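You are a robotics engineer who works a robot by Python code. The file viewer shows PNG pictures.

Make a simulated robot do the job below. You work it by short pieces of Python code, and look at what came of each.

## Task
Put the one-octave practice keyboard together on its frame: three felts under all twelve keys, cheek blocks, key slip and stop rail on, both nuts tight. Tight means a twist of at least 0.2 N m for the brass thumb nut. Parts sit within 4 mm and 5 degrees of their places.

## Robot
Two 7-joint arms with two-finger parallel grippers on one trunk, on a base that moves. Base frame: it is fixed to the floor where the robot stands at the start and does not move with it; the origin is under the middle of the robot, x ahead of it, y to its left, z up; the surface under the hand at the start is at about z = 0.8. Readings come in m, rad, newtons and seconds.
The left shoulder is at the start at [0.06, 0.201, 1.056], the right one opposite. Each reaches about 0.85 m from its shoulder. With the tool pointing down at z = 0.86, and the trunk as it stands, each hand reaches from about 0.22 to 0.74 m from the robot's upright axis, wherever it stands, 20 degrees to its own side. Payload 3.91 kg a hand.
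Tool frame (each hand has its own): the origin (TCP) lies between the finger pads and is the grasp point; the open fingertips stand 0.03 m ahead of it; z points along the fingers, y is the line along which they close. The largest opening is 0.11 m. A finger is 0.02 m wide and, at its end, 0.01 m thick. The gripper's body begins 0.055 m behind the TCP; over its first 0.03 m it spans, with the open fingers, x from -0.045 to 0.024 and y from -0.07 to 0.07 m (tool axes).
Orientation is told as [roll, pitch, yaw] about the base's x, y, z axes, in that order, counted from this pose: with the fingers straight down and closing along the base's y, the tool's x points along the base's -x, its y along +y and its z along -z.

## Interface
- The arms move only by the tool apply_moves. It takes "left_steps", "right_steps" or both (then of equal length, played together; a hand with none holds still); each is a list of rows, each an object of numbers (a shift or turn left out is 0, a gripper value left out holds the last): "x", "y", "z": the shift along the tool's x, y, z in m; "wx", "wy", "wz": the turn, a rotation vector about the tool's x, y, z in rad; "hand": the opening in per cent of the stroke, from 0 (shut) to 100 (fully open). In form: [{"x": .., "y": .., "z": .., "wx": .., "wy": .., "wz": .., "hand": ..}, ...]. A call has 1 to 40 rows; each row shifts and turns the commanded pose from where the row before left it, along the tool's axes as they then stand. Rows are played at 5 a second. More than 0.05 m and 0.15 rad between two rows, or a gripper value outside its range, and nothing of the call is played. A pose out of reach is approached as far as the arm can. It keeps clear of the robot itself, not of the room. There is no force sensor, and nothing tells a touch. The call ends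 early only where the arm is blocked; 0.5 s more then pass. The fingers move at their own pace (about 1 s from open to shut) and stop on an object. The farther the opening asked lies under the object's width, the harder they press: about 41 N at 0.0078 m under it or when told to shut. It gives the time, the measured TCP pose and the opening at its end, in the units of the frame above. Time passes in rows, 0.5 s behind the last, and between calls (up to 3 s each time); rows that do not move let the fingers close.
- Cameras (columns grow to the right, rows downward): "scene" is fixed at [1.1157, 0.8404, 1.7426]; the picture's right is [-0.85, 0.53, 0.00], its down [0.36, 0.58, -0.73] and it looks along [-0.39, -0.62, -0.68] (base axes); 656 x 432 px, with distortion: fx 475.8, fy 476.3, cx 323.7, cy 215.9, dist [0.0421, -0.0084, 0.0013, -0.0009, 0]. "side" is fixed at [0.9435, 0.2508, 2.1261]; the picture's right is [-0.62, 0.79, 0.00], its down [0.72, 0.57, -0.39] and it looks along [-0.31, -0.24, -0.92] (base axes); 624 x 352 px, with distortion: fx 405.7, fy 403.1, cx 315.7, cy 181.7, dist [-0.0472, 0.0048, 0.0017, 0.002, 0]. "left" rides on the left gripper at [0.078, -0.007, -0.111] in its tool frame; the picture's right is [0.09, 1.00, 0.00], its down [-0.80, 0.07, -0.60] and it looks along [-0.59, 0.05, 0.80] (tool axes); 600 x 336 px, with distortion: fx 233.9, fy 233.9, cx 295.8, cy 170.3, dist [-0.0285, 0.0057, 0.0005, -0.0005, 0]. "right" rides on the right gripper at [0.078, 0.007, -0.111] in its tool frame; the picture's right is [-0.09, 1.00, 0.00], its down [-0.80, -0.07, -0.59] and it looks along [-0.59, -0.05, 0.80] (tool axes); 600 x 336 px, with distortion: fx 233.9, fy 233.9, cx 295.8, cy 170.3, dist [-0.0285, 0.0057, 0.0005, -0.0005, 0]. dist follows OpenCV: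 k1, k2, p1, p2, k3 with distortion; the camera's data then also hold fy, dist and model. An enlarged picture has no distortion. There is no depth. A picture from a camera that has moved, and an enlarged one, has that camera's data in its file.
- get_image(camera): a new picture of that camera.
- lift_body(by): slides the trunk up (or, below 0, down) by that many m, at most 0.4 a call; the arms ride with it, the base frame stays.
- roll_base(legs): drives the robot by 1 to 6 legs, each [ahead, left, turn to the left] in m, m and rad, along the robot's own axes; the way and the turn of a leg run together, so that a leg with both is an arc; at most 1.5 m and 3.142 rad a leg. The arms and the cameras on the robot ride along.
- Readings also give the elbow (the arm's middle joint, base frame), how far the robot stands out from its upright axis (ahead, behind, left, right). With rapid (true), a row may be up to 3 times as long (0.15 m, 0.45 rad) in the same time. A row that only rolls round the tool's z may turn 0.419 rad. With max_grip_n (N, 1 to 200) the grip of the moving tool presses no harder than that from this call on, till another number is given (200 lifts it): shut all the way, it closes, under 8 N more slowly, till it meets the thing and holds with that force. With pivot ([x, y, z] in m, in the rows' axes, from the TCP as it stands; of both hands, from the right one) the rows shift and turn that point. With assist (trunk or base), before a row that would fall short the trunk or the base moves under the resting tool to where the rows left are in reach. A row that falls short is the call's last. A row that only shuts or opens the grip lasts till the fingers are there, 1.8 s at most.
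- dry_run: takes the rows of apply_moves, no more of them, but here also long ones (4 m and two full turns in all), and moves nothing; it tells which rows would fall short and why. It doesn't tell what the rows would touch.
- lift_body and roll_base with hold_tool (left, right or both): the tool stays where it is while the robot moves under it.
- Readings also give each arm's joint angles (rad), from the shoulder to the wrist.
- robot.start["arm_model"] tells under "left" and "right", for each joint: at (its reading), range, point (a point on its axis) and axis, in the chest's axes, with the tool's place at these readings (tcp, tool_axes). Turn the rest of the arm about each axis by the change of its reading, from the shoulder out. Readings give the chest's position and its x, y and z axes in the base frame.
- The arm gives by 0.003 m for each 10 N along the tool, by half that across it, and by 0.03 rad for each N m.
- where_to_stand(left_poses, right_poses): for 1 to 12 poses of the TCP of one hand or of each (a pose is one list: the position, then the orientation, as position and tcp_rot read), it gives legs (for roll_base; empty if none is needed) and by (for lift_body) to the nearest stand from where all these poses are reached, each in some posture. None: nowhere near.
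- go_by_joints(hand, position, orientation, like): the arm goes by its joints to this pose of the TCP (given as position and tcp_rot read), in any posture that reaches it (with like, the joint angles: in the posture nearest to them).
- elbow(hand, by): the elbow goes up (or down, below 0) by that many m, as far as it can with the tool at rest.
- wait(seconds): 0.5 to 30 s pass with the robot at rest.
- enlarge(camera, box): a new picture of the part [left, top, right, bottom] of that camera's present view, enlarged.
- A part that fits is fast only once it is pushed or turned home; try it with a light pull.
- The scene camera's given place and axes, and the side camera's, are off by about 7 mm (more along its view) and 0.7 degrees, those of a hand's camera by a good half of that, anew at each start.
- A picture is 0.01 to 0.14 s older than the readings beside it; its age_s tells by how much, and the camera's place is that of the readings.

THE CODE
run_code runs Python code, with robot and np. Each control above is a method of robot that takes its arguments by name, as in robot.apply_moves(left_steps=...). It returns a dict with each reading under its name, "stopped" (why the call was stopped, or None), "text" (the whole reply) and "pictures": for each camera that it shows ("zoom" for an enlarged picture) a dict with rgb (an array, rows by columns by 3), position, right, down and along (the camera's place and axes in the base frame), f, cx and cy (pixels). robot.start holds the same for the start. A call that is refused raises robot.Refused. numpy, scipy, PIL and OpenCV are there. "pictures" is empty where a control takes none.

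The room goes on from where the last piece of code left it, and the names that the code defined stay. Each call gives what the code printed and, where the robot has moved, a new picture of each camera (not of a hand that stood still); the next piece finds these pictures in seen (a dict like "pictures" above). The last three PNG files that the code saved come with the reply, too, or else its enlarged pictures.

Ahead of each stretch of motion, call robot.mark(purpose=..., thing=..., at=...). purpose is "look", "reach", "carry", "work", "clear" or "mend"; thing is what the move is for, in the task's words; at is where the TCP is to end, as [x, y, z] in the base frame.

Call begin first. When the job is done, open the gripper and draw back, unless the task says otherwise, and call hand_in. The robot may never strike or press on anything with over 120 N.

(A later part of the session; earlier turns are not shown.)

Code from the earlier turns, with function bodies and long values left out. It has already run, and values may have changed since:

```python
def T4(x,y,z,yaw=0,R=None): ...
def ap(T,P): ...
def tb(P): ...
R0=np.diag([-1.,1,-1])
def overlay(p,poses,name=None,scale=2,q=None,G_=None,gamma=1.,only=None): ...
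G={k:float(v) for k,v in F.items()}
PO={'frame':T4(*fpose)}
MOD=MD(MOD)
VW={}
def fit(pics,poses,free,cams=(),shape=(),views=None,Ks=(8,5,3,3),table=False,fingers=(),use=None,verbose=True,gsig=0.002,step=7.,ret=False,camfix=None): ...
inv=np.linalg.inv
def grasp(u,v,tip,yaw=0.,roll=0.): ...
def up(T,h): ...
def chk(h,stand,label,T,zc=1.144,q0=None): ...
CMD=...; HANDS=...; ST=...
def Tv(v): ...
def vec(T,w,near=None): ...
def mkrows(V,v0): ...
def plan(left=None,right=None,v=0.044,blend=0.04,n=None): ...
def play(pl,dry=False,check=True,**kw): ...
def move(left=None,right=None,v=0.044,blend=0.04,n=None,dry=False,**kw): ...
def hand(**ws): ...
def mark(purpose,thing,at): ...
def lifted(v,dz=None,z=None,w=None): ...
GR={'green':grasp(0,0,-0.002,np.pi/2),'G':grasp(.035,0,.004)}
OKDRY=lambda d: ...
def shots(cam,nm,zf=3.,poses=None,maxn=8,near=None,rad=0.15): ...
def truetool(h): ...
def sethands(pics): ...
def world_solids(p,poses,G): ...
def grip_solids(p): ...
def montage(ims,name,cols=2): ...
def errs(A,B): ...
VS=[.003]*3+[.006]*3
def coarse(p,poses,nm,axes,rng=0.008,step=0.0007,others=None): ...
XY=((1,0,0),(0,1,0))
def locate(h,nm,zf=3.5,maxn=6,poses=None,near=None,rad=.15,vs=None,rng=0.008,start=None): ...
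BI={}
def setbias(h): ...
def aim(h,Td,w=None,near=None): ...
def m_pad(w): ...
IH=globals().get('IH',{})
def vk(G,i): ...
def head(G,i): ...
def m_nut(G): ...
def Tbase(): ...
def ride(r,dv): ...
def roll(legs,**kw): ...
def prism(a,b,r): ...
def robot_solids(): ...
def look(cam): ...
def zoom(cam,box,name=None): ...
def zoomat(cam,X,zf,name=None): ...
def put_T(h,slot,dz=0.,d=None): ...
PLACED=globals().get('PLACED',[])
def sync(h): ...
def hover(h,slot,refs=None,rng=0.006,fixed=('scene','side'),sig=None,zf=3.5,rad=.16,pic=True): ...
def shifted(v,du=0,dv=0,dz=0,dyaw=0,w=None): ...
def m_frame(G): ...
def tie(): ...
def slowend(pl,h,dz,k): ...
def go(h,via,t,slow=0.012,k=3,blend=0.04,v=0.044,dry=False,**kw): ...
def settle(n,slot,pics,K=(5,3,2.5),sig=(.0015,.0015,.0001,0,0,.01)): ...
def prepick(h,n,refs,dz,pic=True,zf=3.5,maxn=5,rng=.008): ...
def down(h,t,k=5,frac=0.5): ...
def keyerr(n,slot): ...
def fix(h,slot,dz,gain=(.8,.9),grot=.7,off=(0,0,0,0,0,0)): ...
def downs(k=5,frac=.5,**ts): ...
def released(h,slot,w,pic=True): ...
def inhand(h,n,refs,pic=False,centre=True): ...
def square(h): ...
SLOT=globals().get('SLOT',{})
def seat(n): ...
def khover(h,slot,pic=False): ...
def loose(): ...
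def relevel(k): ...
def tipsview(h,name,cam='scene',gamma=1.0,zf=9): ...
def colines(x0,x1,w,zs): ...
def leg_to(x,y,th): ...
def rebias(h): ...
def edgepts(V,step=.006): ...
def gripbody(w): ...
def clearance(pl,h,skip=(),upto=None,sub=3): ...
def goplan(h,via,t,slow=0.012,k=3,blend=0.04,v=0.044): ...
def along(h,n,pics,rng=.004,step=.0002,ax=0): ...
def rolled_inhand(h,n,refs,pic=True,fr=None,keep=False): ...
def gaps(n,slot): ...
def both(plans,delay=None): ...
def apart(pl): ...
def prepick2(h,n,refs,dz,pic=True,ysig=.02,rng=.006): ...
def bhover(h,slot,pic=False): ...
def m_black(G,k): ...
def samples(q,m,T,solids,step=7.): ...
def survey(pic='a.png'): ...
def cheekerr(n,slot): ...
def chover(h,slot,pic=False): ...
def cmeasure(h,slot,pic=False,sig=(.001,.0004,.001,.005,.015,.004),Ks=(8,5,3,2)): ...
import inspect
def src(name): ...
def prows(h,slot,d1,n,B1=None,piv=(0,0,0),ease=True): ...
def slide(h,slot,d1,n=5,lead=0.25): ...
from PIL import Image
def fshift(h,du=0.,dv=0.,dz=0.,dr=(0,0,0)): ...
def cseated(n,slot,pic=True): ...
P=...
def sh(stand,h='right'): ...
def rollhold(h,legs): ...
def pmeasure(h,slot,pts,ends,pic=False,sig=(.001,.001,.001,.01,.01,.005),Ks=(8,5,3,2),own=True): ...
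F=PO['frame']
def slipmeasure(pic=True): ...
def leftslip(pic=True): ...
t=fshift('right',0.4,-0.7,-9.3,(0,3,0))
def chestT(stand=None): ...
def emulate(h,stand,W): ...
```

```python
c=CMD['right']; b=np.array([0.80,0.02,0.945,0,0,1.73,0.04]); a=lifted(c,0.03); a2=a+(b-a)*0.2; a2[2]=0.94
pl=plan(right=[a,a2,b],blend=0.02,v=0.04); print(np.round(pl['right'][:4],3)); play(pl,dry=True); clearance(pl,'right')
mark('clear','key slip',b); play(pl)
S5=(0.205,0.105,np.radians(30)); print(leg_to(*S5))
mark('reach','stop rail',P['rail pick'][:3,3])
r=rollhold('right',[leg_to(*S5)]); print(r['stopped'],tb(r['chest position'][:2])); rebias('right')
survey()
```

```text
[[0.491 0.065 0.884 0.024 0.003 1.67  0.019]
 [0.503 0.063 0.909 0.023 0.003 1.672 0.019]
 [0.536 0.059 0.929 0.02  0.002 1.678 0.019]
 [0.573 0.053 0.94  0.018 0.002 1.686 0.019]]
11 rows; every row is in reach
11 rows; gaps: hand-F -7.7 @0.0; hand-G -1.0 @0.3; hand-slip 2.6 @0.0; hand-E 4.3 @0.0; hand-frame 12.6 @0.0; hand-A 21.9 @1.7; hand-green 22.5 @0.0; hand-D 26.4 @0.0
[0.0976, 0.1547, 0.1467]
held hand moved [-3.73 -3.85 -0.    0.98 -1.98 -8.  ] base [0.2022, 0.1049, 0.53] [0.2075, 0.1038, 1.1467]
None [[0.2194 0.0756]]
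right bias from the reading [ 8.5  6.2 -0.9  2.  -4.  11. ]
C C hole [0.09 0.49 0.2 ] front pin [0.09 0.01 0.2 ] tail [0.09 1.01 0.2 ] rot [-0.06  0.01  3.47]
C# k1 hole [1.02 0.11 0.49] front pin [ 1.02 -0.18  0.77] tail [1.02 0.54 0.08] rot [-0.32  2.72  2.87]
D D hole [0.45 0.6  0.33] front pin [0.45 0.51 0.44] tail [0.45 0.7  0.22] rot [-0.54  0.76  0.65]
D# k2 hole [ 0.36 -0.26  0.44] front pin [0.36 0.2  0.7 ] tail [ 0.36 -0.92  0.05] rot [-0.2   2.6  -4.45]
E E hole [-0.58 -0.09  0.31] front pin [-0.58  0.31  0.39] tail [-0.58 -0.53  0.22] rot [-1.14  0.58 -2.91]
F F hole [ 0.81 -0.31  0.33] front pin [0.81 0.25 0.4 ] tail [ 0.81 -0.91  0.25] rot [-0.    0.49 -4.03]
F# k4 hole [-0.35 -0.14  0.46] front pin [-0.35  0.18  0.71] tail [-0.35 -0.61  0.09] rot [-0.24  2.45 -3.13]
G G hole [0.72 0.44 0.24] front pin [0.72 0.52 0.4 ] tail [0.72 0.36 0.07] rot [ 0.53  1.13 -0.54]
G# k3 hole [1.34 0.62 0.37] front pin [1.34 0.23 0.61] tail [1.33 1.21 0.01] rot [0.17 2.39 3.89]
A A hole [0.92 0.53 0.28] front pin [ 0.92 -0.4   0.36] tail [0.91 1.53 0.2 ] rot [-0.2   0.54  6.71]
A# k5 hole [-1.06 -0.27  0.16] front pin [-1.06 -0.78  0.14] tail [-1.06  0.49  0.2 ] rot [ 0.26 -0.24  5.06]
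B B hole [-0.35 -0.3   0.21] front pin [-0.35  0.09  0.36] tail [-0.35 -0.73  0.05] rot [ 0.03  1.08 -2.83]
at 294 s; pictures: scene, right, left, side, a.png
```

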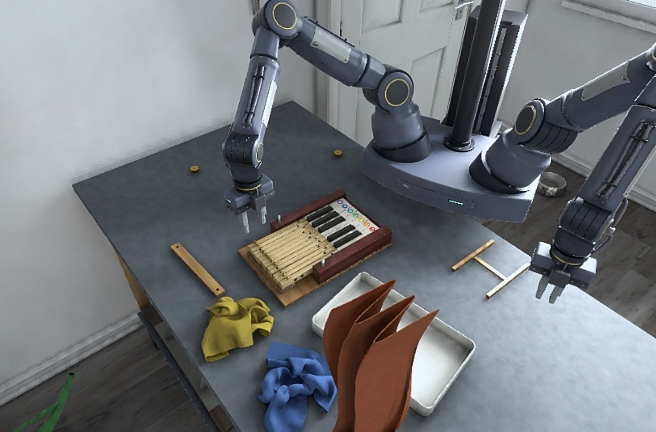

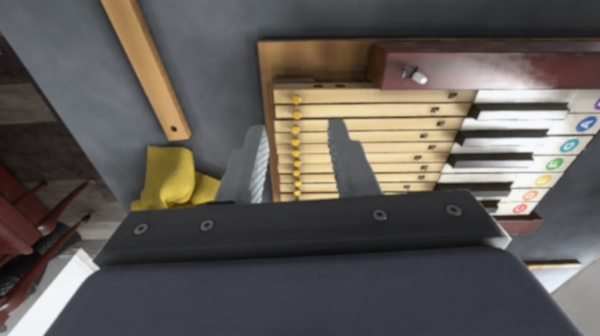

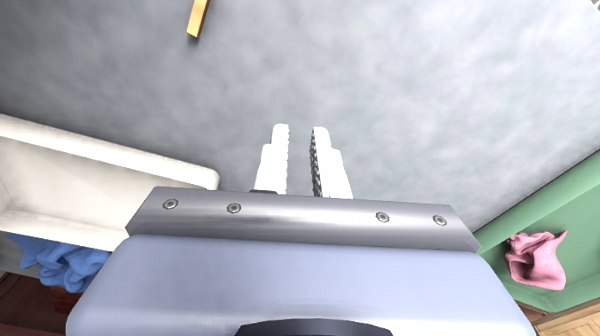

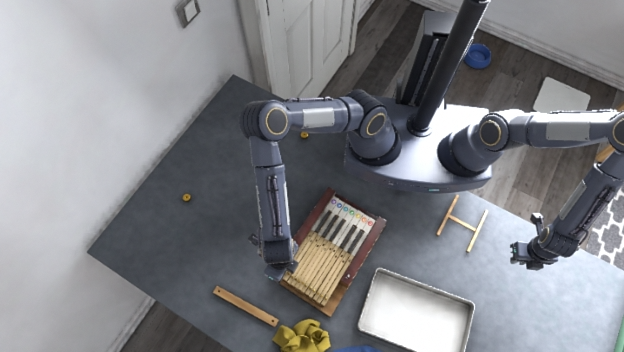

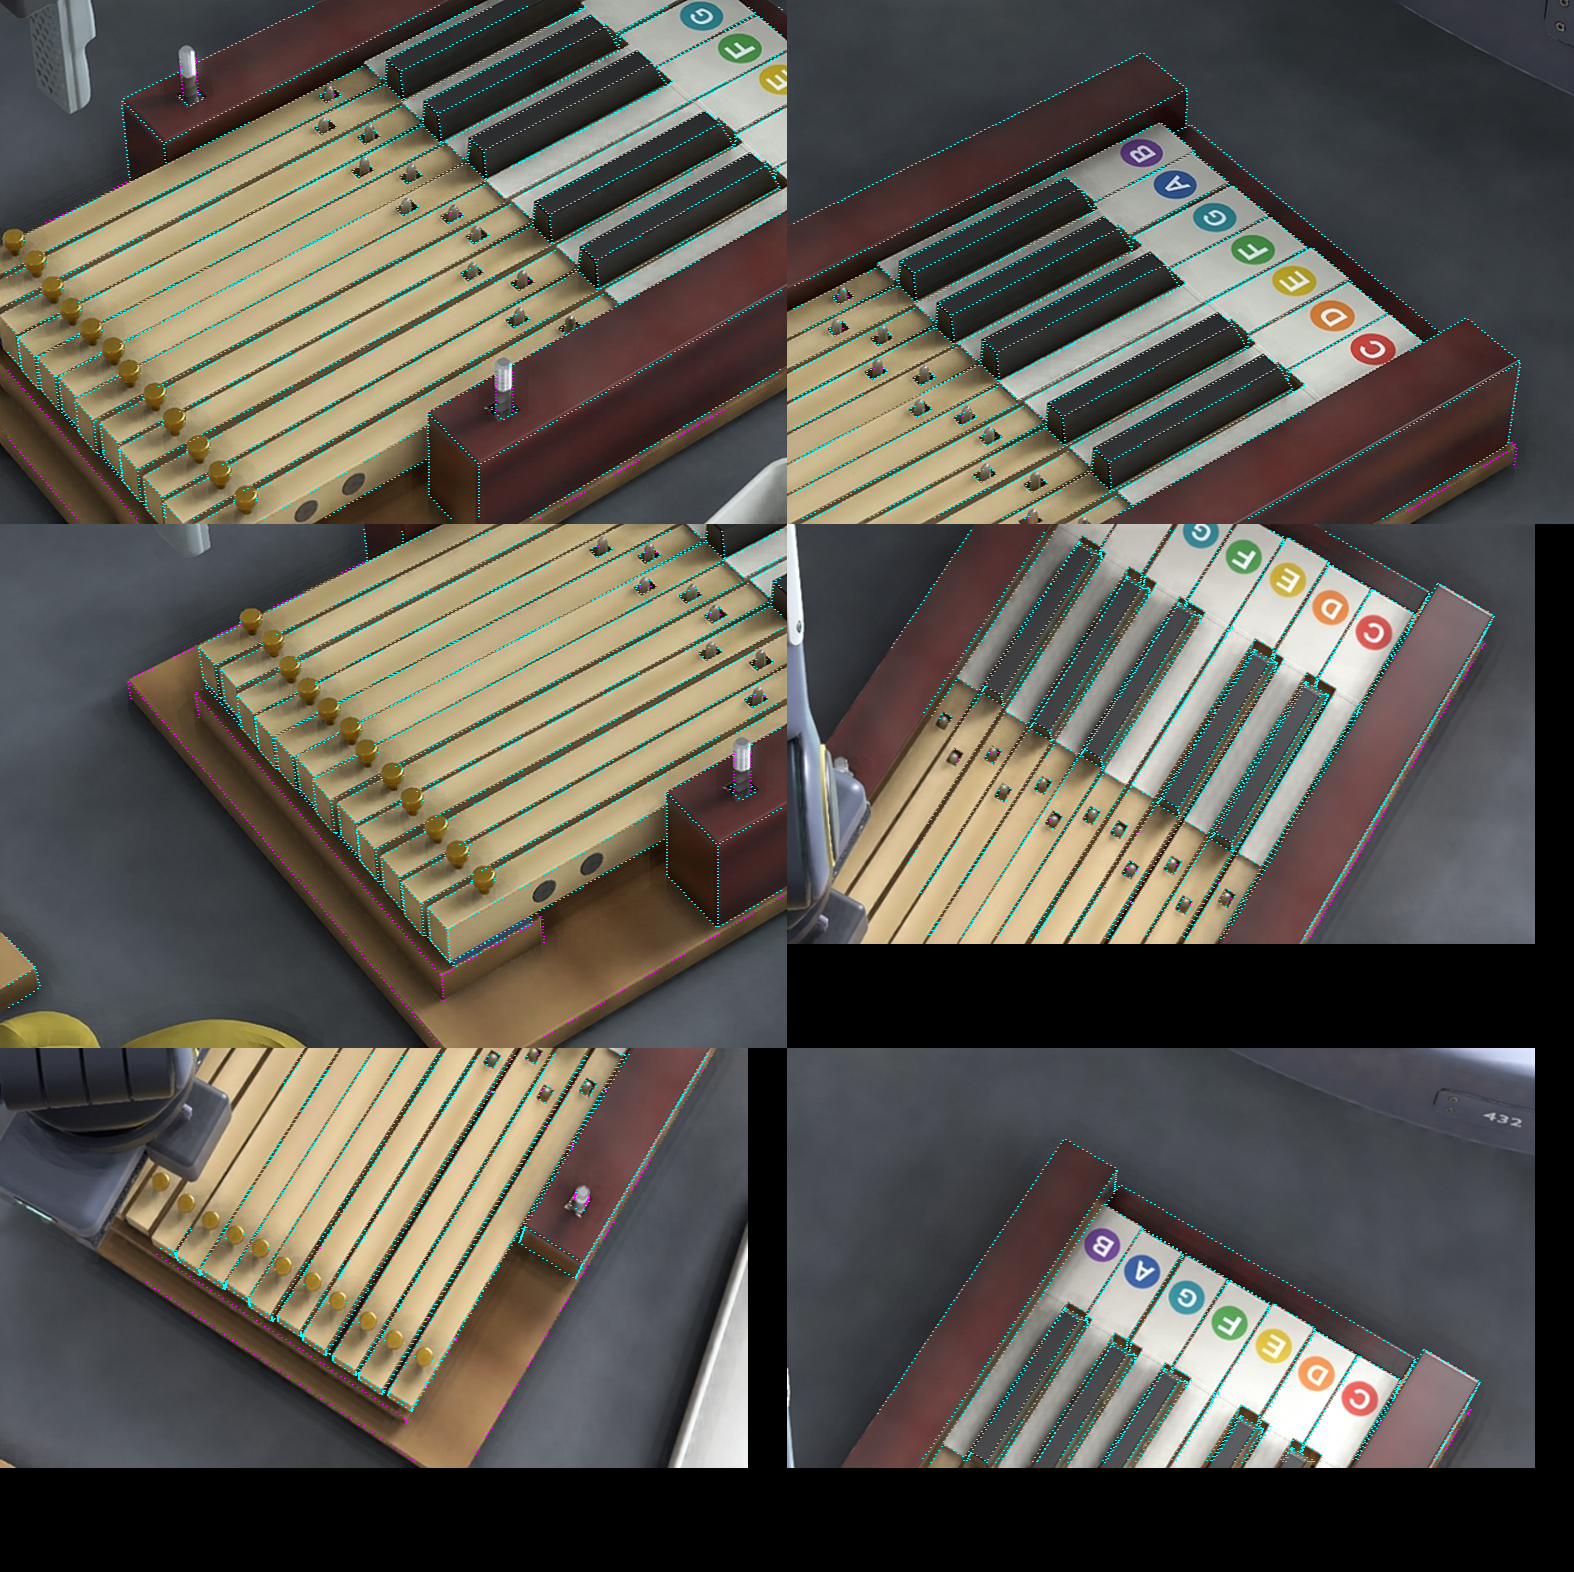

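```python
Rl=PO['rail']; SR=F@T4(G['su'],-G['sv'],G['T'])
A=[zoomat('right',ap(Rl,[0,.09,.005]),6),zoomat('right',ap(SR,[0,0,.058]),8),zoomat('scene',ap(Rl,[0,.09,.005]),12),zoomat('scene',ap(Rl,[0,-.09,.005]),12),zoomat('side',ap(Rl,[0,.08,.005]),10),zoomat('side',ap(Rl,[0,-.08,.005]),10)]
montage([Image.fromarray(p['rgb']).resize((int(p['rgb'].shape[1]*1.15),int(p['rgb'].shape[0]*1.15)),Image.BICUBIC) for p in A],'a.png')
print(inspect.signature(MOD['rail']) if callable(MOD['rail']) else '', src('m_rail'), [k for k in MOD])
```

```text
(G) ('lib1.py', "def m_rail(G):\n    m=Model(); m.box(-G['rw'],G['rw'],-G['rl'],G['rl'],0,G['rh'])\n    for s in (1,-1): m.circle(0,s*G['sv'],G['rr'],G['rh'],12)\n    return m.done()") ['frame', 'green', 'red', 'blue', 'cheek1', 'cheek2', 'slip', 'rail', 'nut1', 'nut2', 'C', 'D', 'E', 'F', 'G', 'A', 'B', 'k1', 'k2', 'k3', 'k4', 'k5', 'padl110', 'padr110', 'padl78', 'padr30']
at 294 s; pictures: a.png
```

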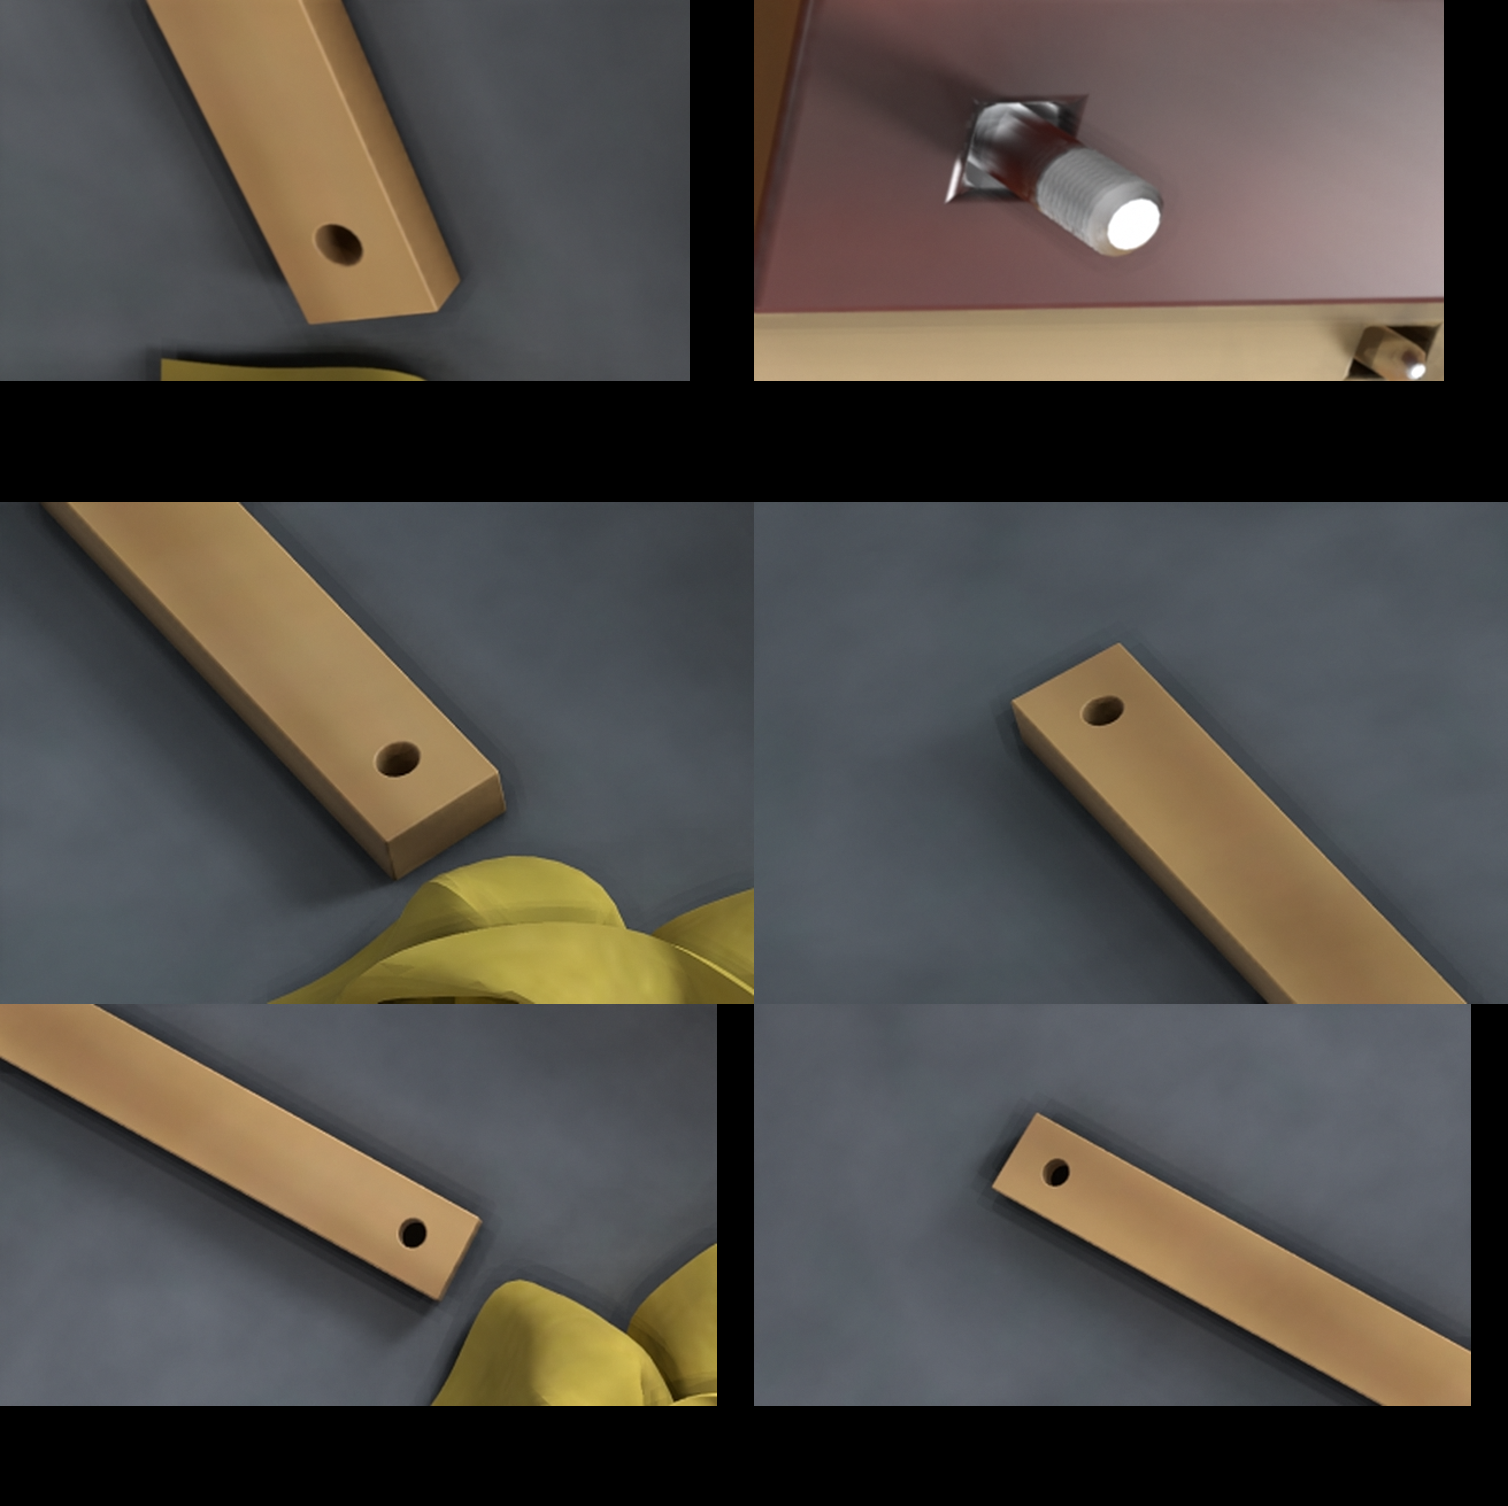

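```python
def locate_hand(h,refs,rng=.008):
    b=look(h); VW[b['view']]=np.zeros(6); d=coarse(b,PO,refs,XY,rng); VW[b['view']][:3]-=d; sync(h)
    fit([b],PO,{},views=VS,Ks=(2.5,2,1.5),step=4,use=refs,verbose=False); sync(h)
    Tr=shots(h,refs,3.,maxn=4,near=HANDS[h][0][:3,3],rad=.22); fit(Tr,PO,{},views=VS,Ks=(5,4,3),use=refs,verbose=False); sync(h); setbias(h)
    print('view',np.round(VW[b['view']]*1000,1),'true-cmd',np.round(BI[h]*1000,1)); return Tr
Tr=locate_hand('right',['frame']+PLACED)
old=PO['rail'].copy(); g0={k:G[k] for k in ('rw','rl','rh','rr')}
TA=A[2:]+[zoomat('right',ap(Rl,[0,.09,.005]),6),zoomat('right',ap(Rl,[0,0,.005]),5)]
fit(TA,PO,{'rail':[.002,.002,0,0,0,.01]},shape=('rw','rl','rh','rr'),Ks=(8,5,3,2),use=['rail']); print(errs(PO['rail'],old),{k:round(G[k]*1000,2) for k in g0})
montage([overlay(p,PO,scale=1.1) for p in TA],'a.png')
GR['rail']=grasp(0,0,.0025,np.pi/2); G0=PO['rail']@GR['rail']
c=CMD['right']; t=aim('right',up(G0,0.025),0.046); a=c+(t-c)*0.75; a[2]=0.91
pl=plan(right=[a,t],blend=0.03); print(np.round(pl['right'],3)); play(pl,dry=True); clearance(pl,'right')
```

```text
view [-3.1  0.7  0.4  2.5 -3.2 -0. ] true-cmd [ 8.1  6.4 -1.8 -3.4 -5.2  6.6]
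ri/rail n234 m0.50  sc/rail n496 m0.40  si/rail n395 m0.37
[ 0.08  0.24  0.    0.    0.   -1.56] {'rw': np.float64(11.96), 'rl': np.float64(112.74), 'rh': np.float64(11.12), 'rr': np.float64(3.85)}
[[ 0.811  0.017  0.942  0.     0.     1.732  0.046]
 [ 0.837  0.011  0.934  0.001  0.001  1.735  0.046]
 [ 0.873  0.002  0.923  0.002  0.002  1.74   0.046]
 [ 0.908 -0.007  0.91   0.002  0.004  1.744  0.046]
 [ 0.936 -0.013  0.885  0.003  0.004  1.748  0.046]
 [ 0.95  -0.017  0.866  0.003  0.005  1.75   0.046]
 [ 0.956 -0.018  0.859  0.003  0.005  1.751  0.046]]
7 rows; every row is in reach
7 rows; gaps: hand-rail 16.4 @7.0; hand-table 27.5 @7.0
at 294 s; pictures: scene, side, a.png
```

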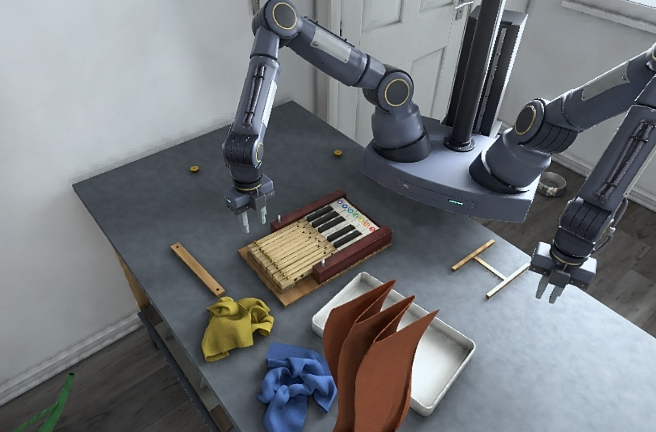

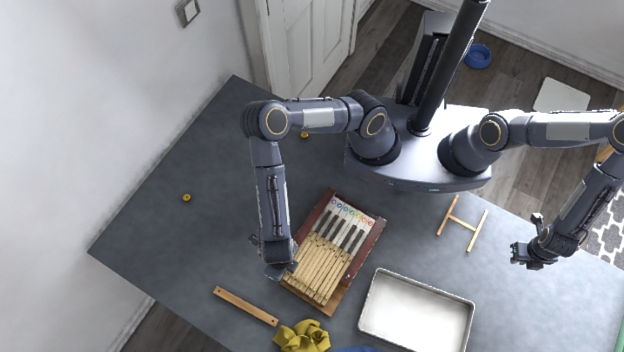

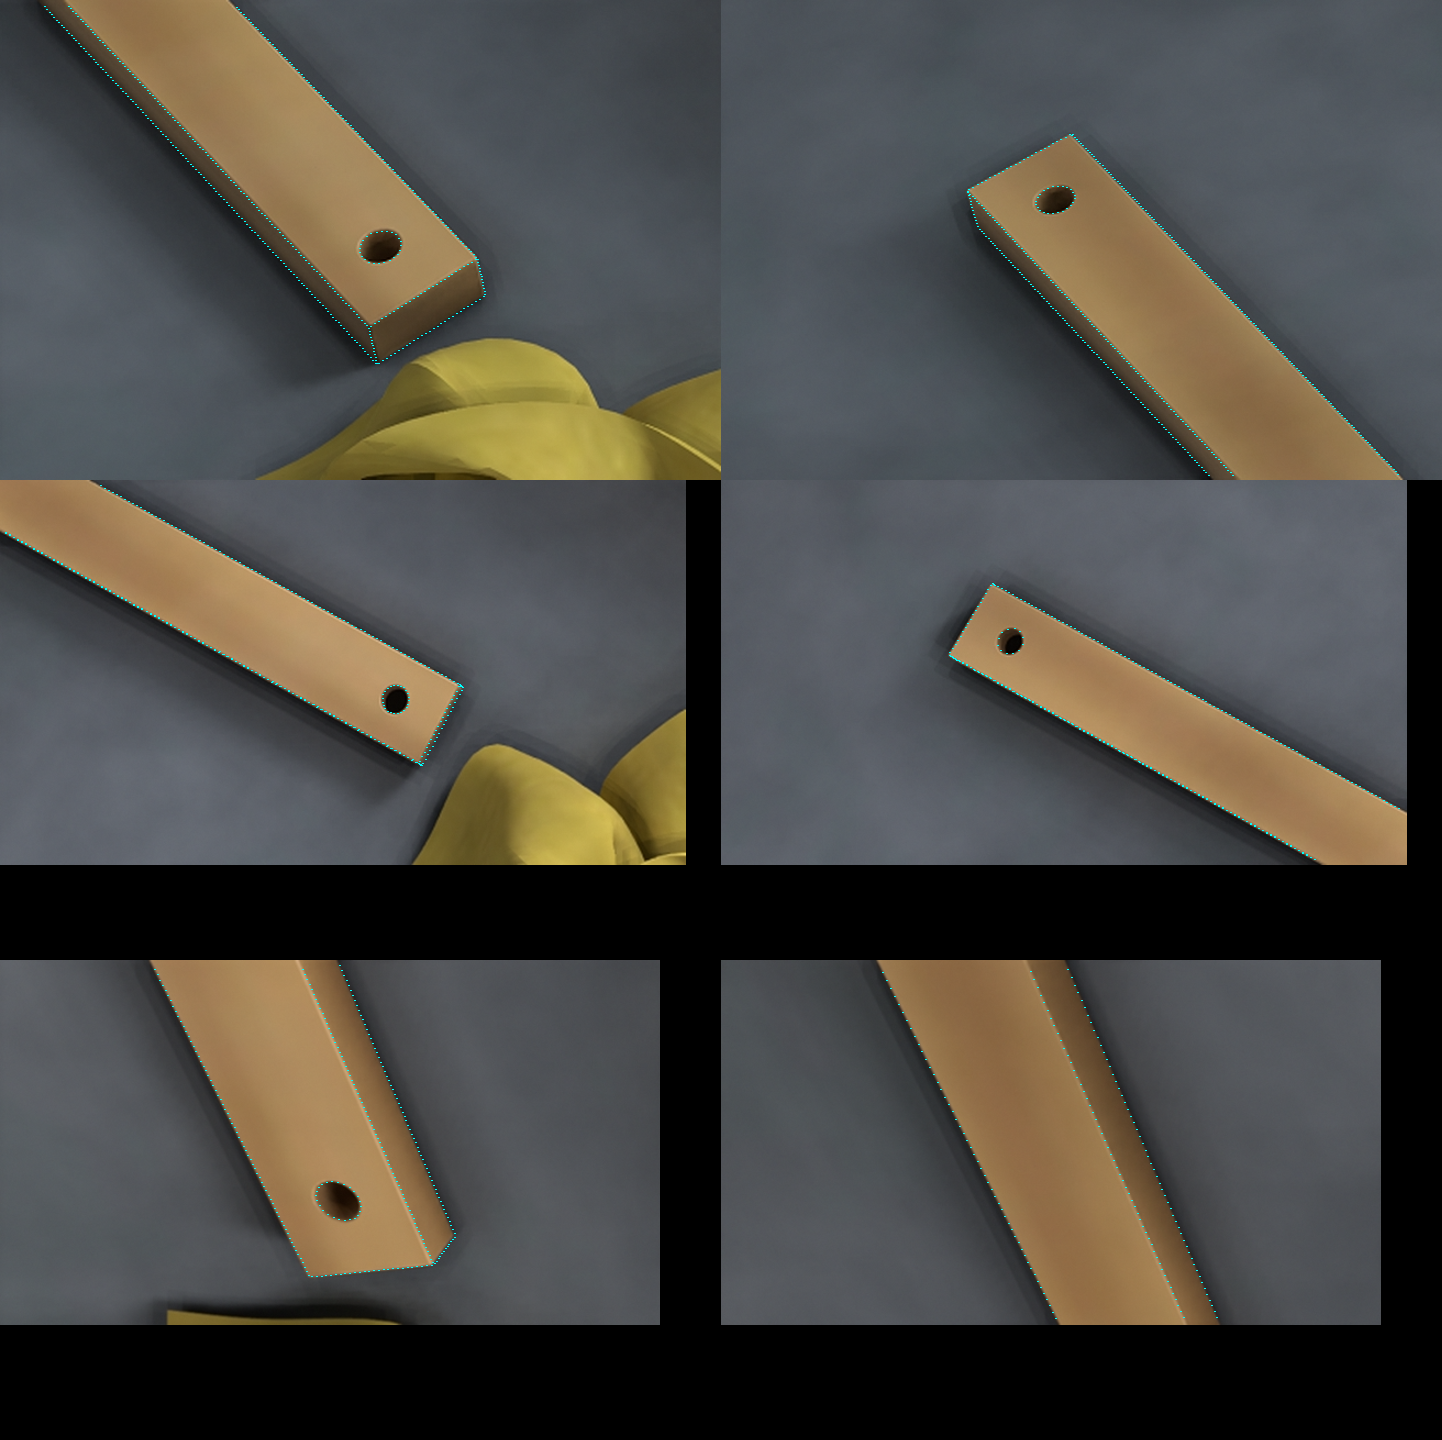

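```python
mark('reach','stop rail',G0[:3,3]); play(pl)
print('reading-cmd',np.round((vec(HANDS['right'][0],0,CMD['right'][5])-CMD['right'])[:6]*1000,1))
T=prepick2('right','rail',['frame','B','cheek1'],0.025,ysig=.003,rng=.005)
```

```text
reading-cmd [10.6  9.3 -0.9 -0.4 -2.2 14.1]
sc/rail n168 m0.27  si/rail n80 m0.22
part moved [-0.09 -0.17  0.    0.    0.    0.34] tool vs wanted [-4.   -1.02  0.62 -2.8   4.14 -3.16] true-cmd [ 8.3 10.3 -2.4 -0.6 -1.  10.1]
at 296 s; pictures: scene, right, side, a.png
```

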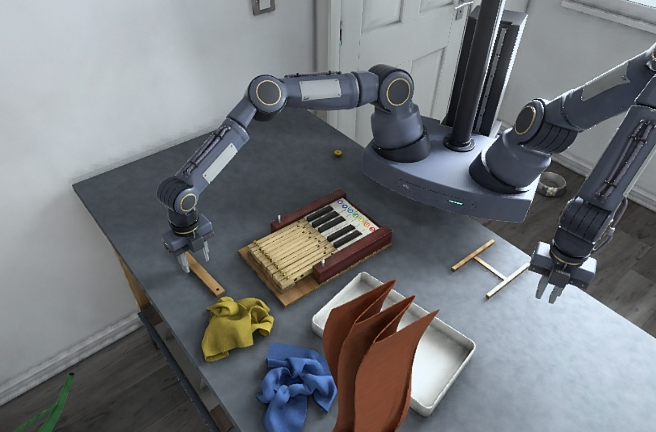

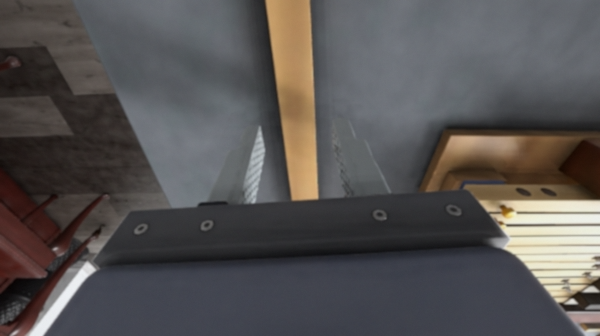

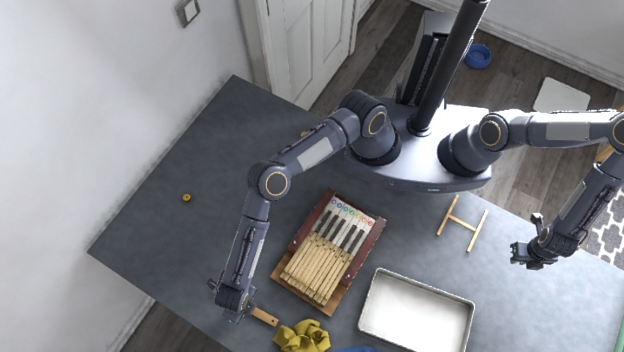

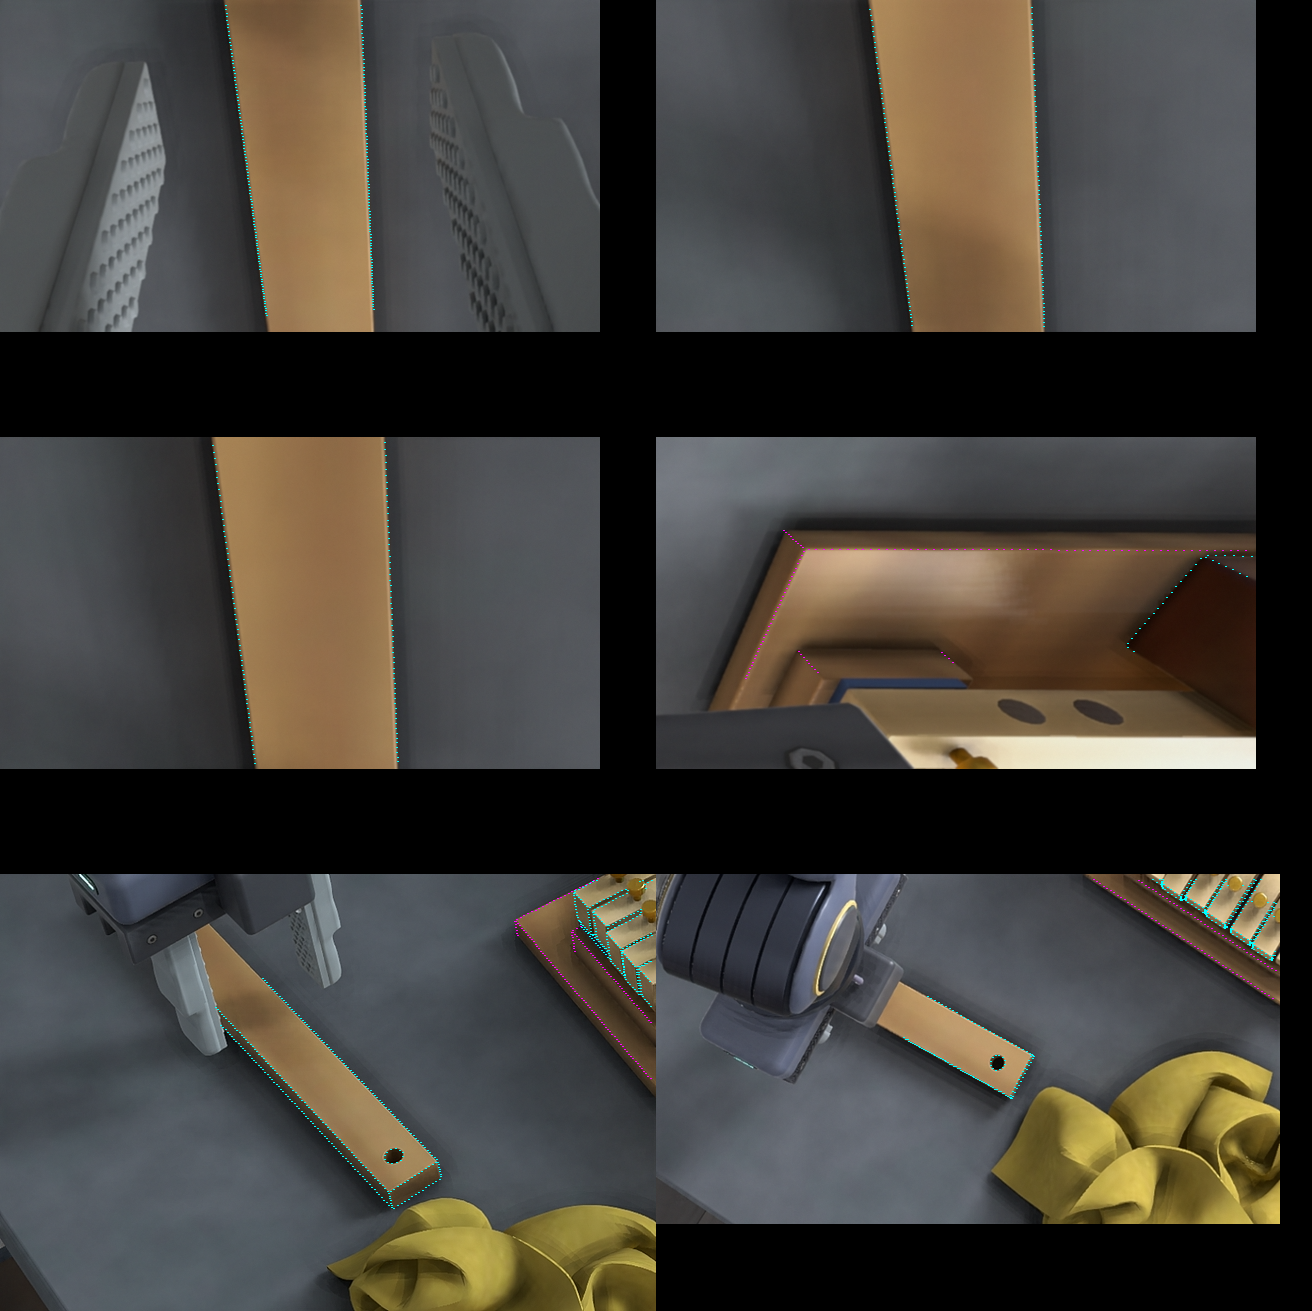

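```python
GR['rail']=grasp(0,0,.003,np.pi/2); G0=PO['rail']@GR['rail']; BI['right'][2]=-0.002; t=aim('right',G0,0.034)
mark('reach','stop rail',G0[:3,3]); down('right',t,k=4,frac=0.6); hand(right=0.,max_grip_n=45)
print('reading-cmd',np.round((vec(HANDS['right'][0],0,CMD['right'][5])-CMD['right'])[:6]*1000,1))
rolled_inhand('right','rail',['frame'],keep=True,fr=[.001,.0007,.0002,.002,.003,.008],pic=False)
Image.new('RGB',(8,8)).save('a.png')
```

```text
reading-cmd [ 9.3  9.5 -0.5  1.4 -5.   5.3]
along 0.0004000000000000019
ri/frame n36 m0.50  ri/rail n182 m0.15  sc/frame n88 m0.42  sc/rail n139 m0.25  si/frame n52 m1.58  si/rail n82 m0.21
right rail grip 0.0225 tool vs planned grasp [ 1.01 -0.05 -0.82 -2.6  -0.61  6.05] true-cmd [ 8.2  9.3 -1.4  1.4 -2.7  3.6] part [ 0.9635 -0.0121  0.7993  0.0011 -0.0007  0.1866]
at 298 s; pictures: scene, right, side, a.png
```

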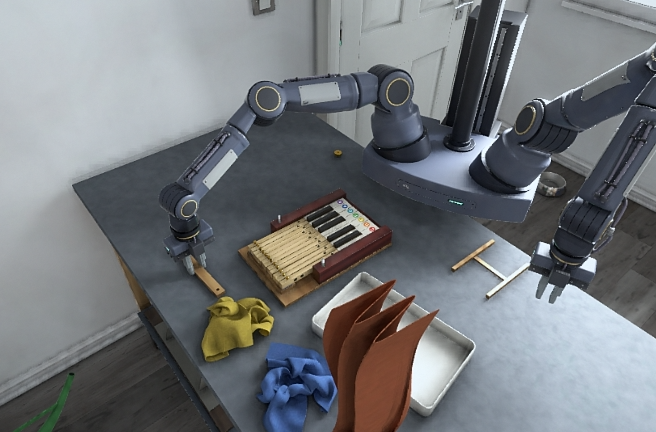

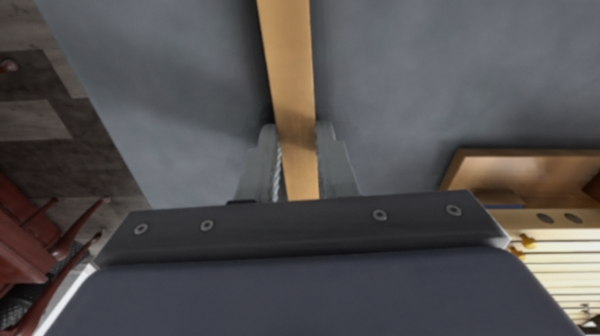

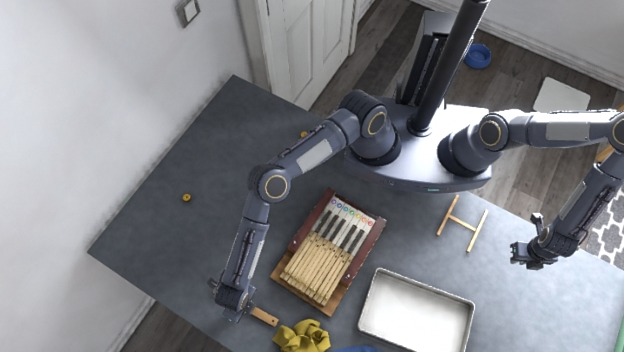

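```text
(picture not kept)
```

```python
square('right'); BI['right']=np.array([6.,6.,-1.5,0,-3,5])*1e-3
c=CMD['right']; t=aim('right',put_T('right','rail',0.032))
a=lifted(c,0.07); m1=c+(t-c)*0.25; m1[2]=0.935; m2=c+(t-c)*0.88; m2[2]=0.942
pl=goplan('right',[a,m1,m2],t,slow=0.007,k=2,blend=0.03); print(np.round(pl['right'],3)); d=play(pl,dry=True); clearance(pl,'right')
mark('carry','stop rail',put_T('right','rail')[:3,3]); play(pl)
RP=[('scene',[0,.085,.005],11),('scene',[0,-.085,.005],11),('side',[0,.085,.005],10),('side',[0,-.085,.005],10)]; RE=[[0,G['sv'],0],[0,-G['sv'],0]]
e,E=pmeasure('right','rail',RP,RE,pic=True,sig=(.002,.003,.002,.01,.005,.008),Ks=(14,10,6,3,2)); print(HANDS['right'][1])
```

```text
[[ 0.956 -0.022  0.848  0.001  0.001  1.748  0.   ]
 [ 0.955 -0.022  0.88   0.001  0.001  1.748  0.   ]
 [ 0.935 -0.014  0.914  0.001  0.001  1.74   0.   ]
 [ 0.898  0.002  0.931  0.     0.001  1.726  0.   ]
 [ 0.858  0.019  0.937  0.     0.002  1.712  0.   ]
 [ 0.818  0.036  0.938  0.     0.002  1.697  0.   ]
 [ 0.779  0.052  0.94   0.     0.002  1.682  0.   ]
 [ 0.739  0.069  0.94   0.     0.002  1.667  0.   ]
 [ 0.714  0.08   0.933  0.     0.002  1.658  0.   ]
 [ 0.705  0.084  0.93   0.     0.002  1.655  0.   ]
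 [ 0.705  0.084  0.926  0.     0.002  1.655  0.   ]
 [ 0.705  0.084  0.923  0.     0.002  1.655  0.   ]]
12 rows; every row is in reach
12 rows; gaps: part-table -0.5 @0.0; hand-table 3.5 @0.0; part-frame 10.3 @12.0
from grip [ 0.84  0.24 32.45  1.01  1.4  -0.39]
sc/rail n254 m0.60  si/rail n128 m0.17
ri/rail n146 m0.25  sc/rail n255 m0.45  si/rail n128 m0.19
slip in grip [  0.05  -0.17  -0.86  -3.49 -10.38   0.76]
true-cmd [ 6.9  6.3 -1.1  1.4 -4.   4.6] tool in part [ 0.0003 -0.001   0.0347  3.1312  0.004  -1.5776]
rail centre [ 0.89  0.07 31.59] rot [-2.48 -8.99  0.37] ends [array([ 0.85,  0.07, 31.34]), array([ 0.93,  0.07, 31.83])]
0.0225
at 301 s; pictures: scene, right, side, a.png
```

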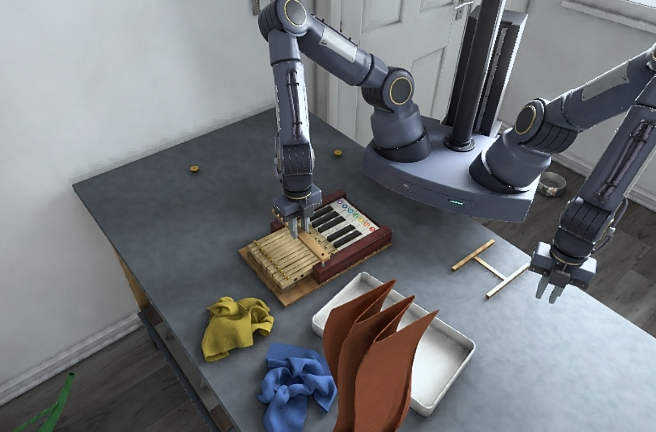

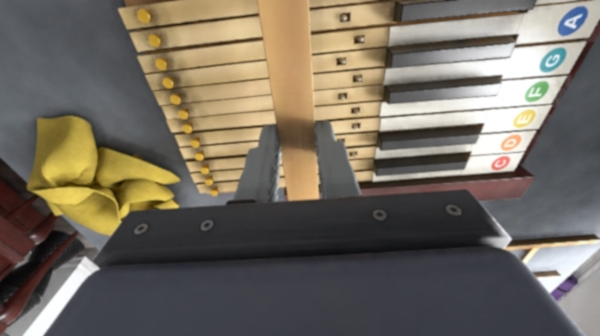

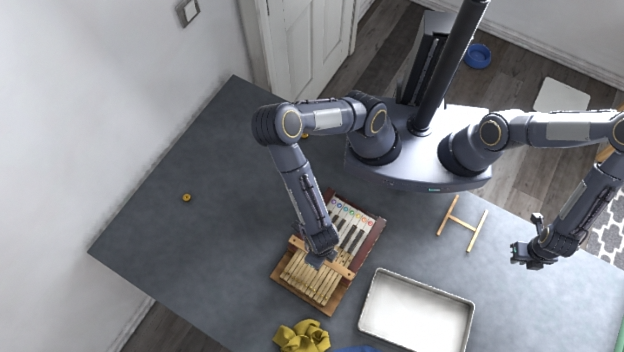

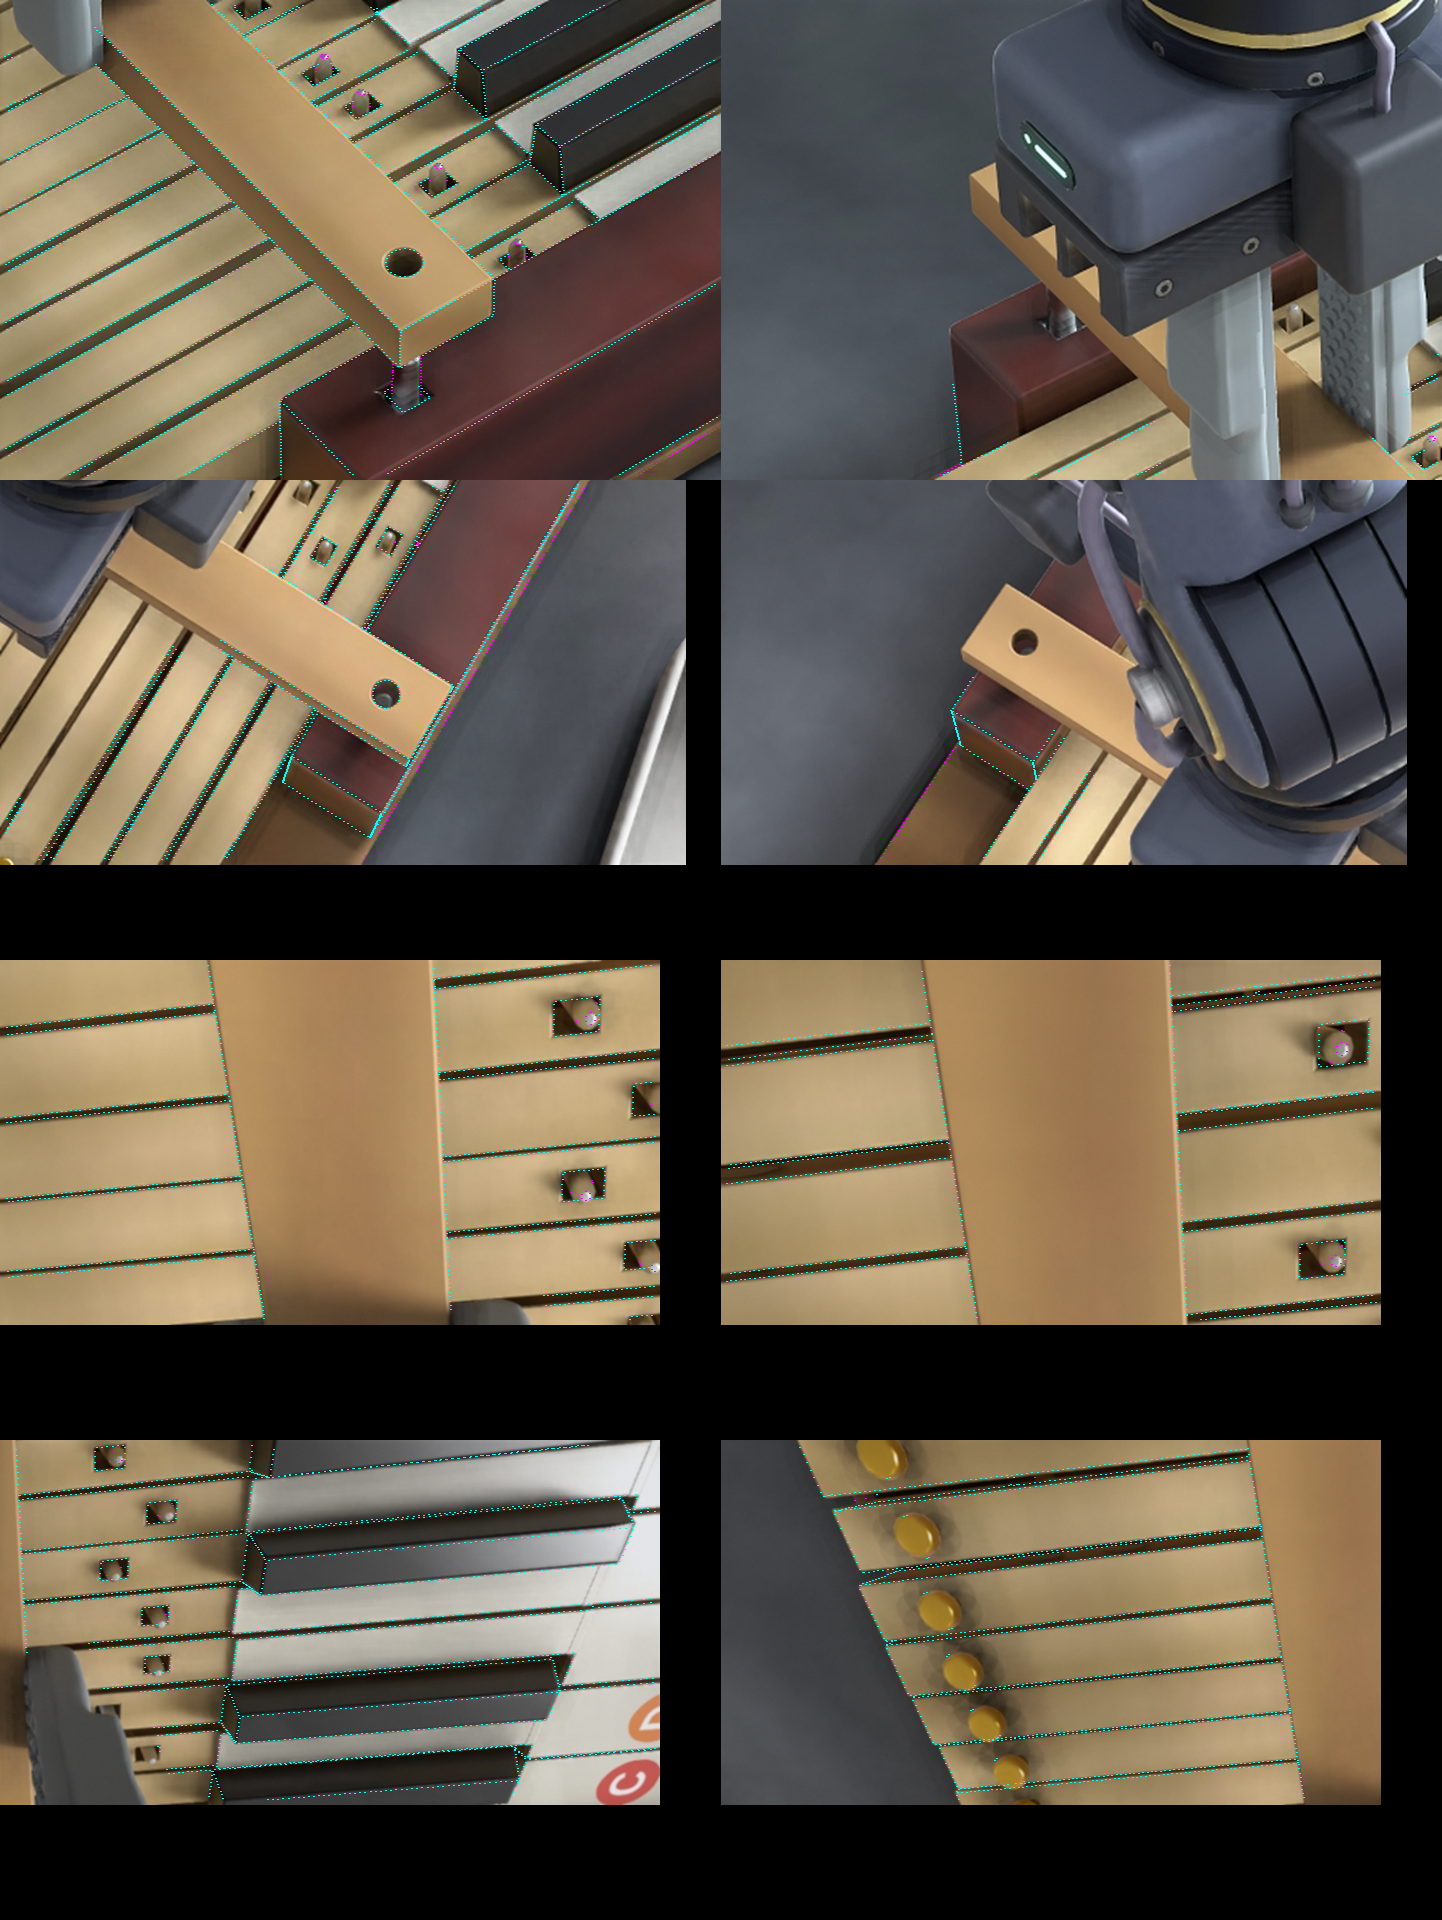

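```python
t=fshift('right',-0.85,0,-13.8); down('right',t,k=5,frac=0.3)
e,E=pmeasure('right','rail',RP,RE,pic=True,sig=(.001,.001,.001,.008,.003,.005),Ks=(8,5,3,2)); print(HANDS['right'][1])
```

```text
from grip [ 0.8   0.21 18.53 -1.43 -8.04  0.67]
sc/rail n253 m0.40  si/rail n125 m0.23
ri/rail n147 m0.19  sc/rail n253 m0.39  si/rail n125 m0.23
slip in grip [ 0.06  0.03  0.03 -0.74 -4.14 -0.43]
true-cmd [ 7.6  6.5 -0.3  2.4 -5.   4.9] tool in part [ 0.0004 -0.001   0.0346  3.127   0.0047 -1.5772]
rail centre [ 0.86  0.23 18.55] rot [ -2.16 -12.18   0.23] ends [array([ 0.84,  0.23, 18.34]), array([ 0.89,  0.23, 18.77])]
0.0225
at 302 s; pictures: scene, right, side, a.png
```

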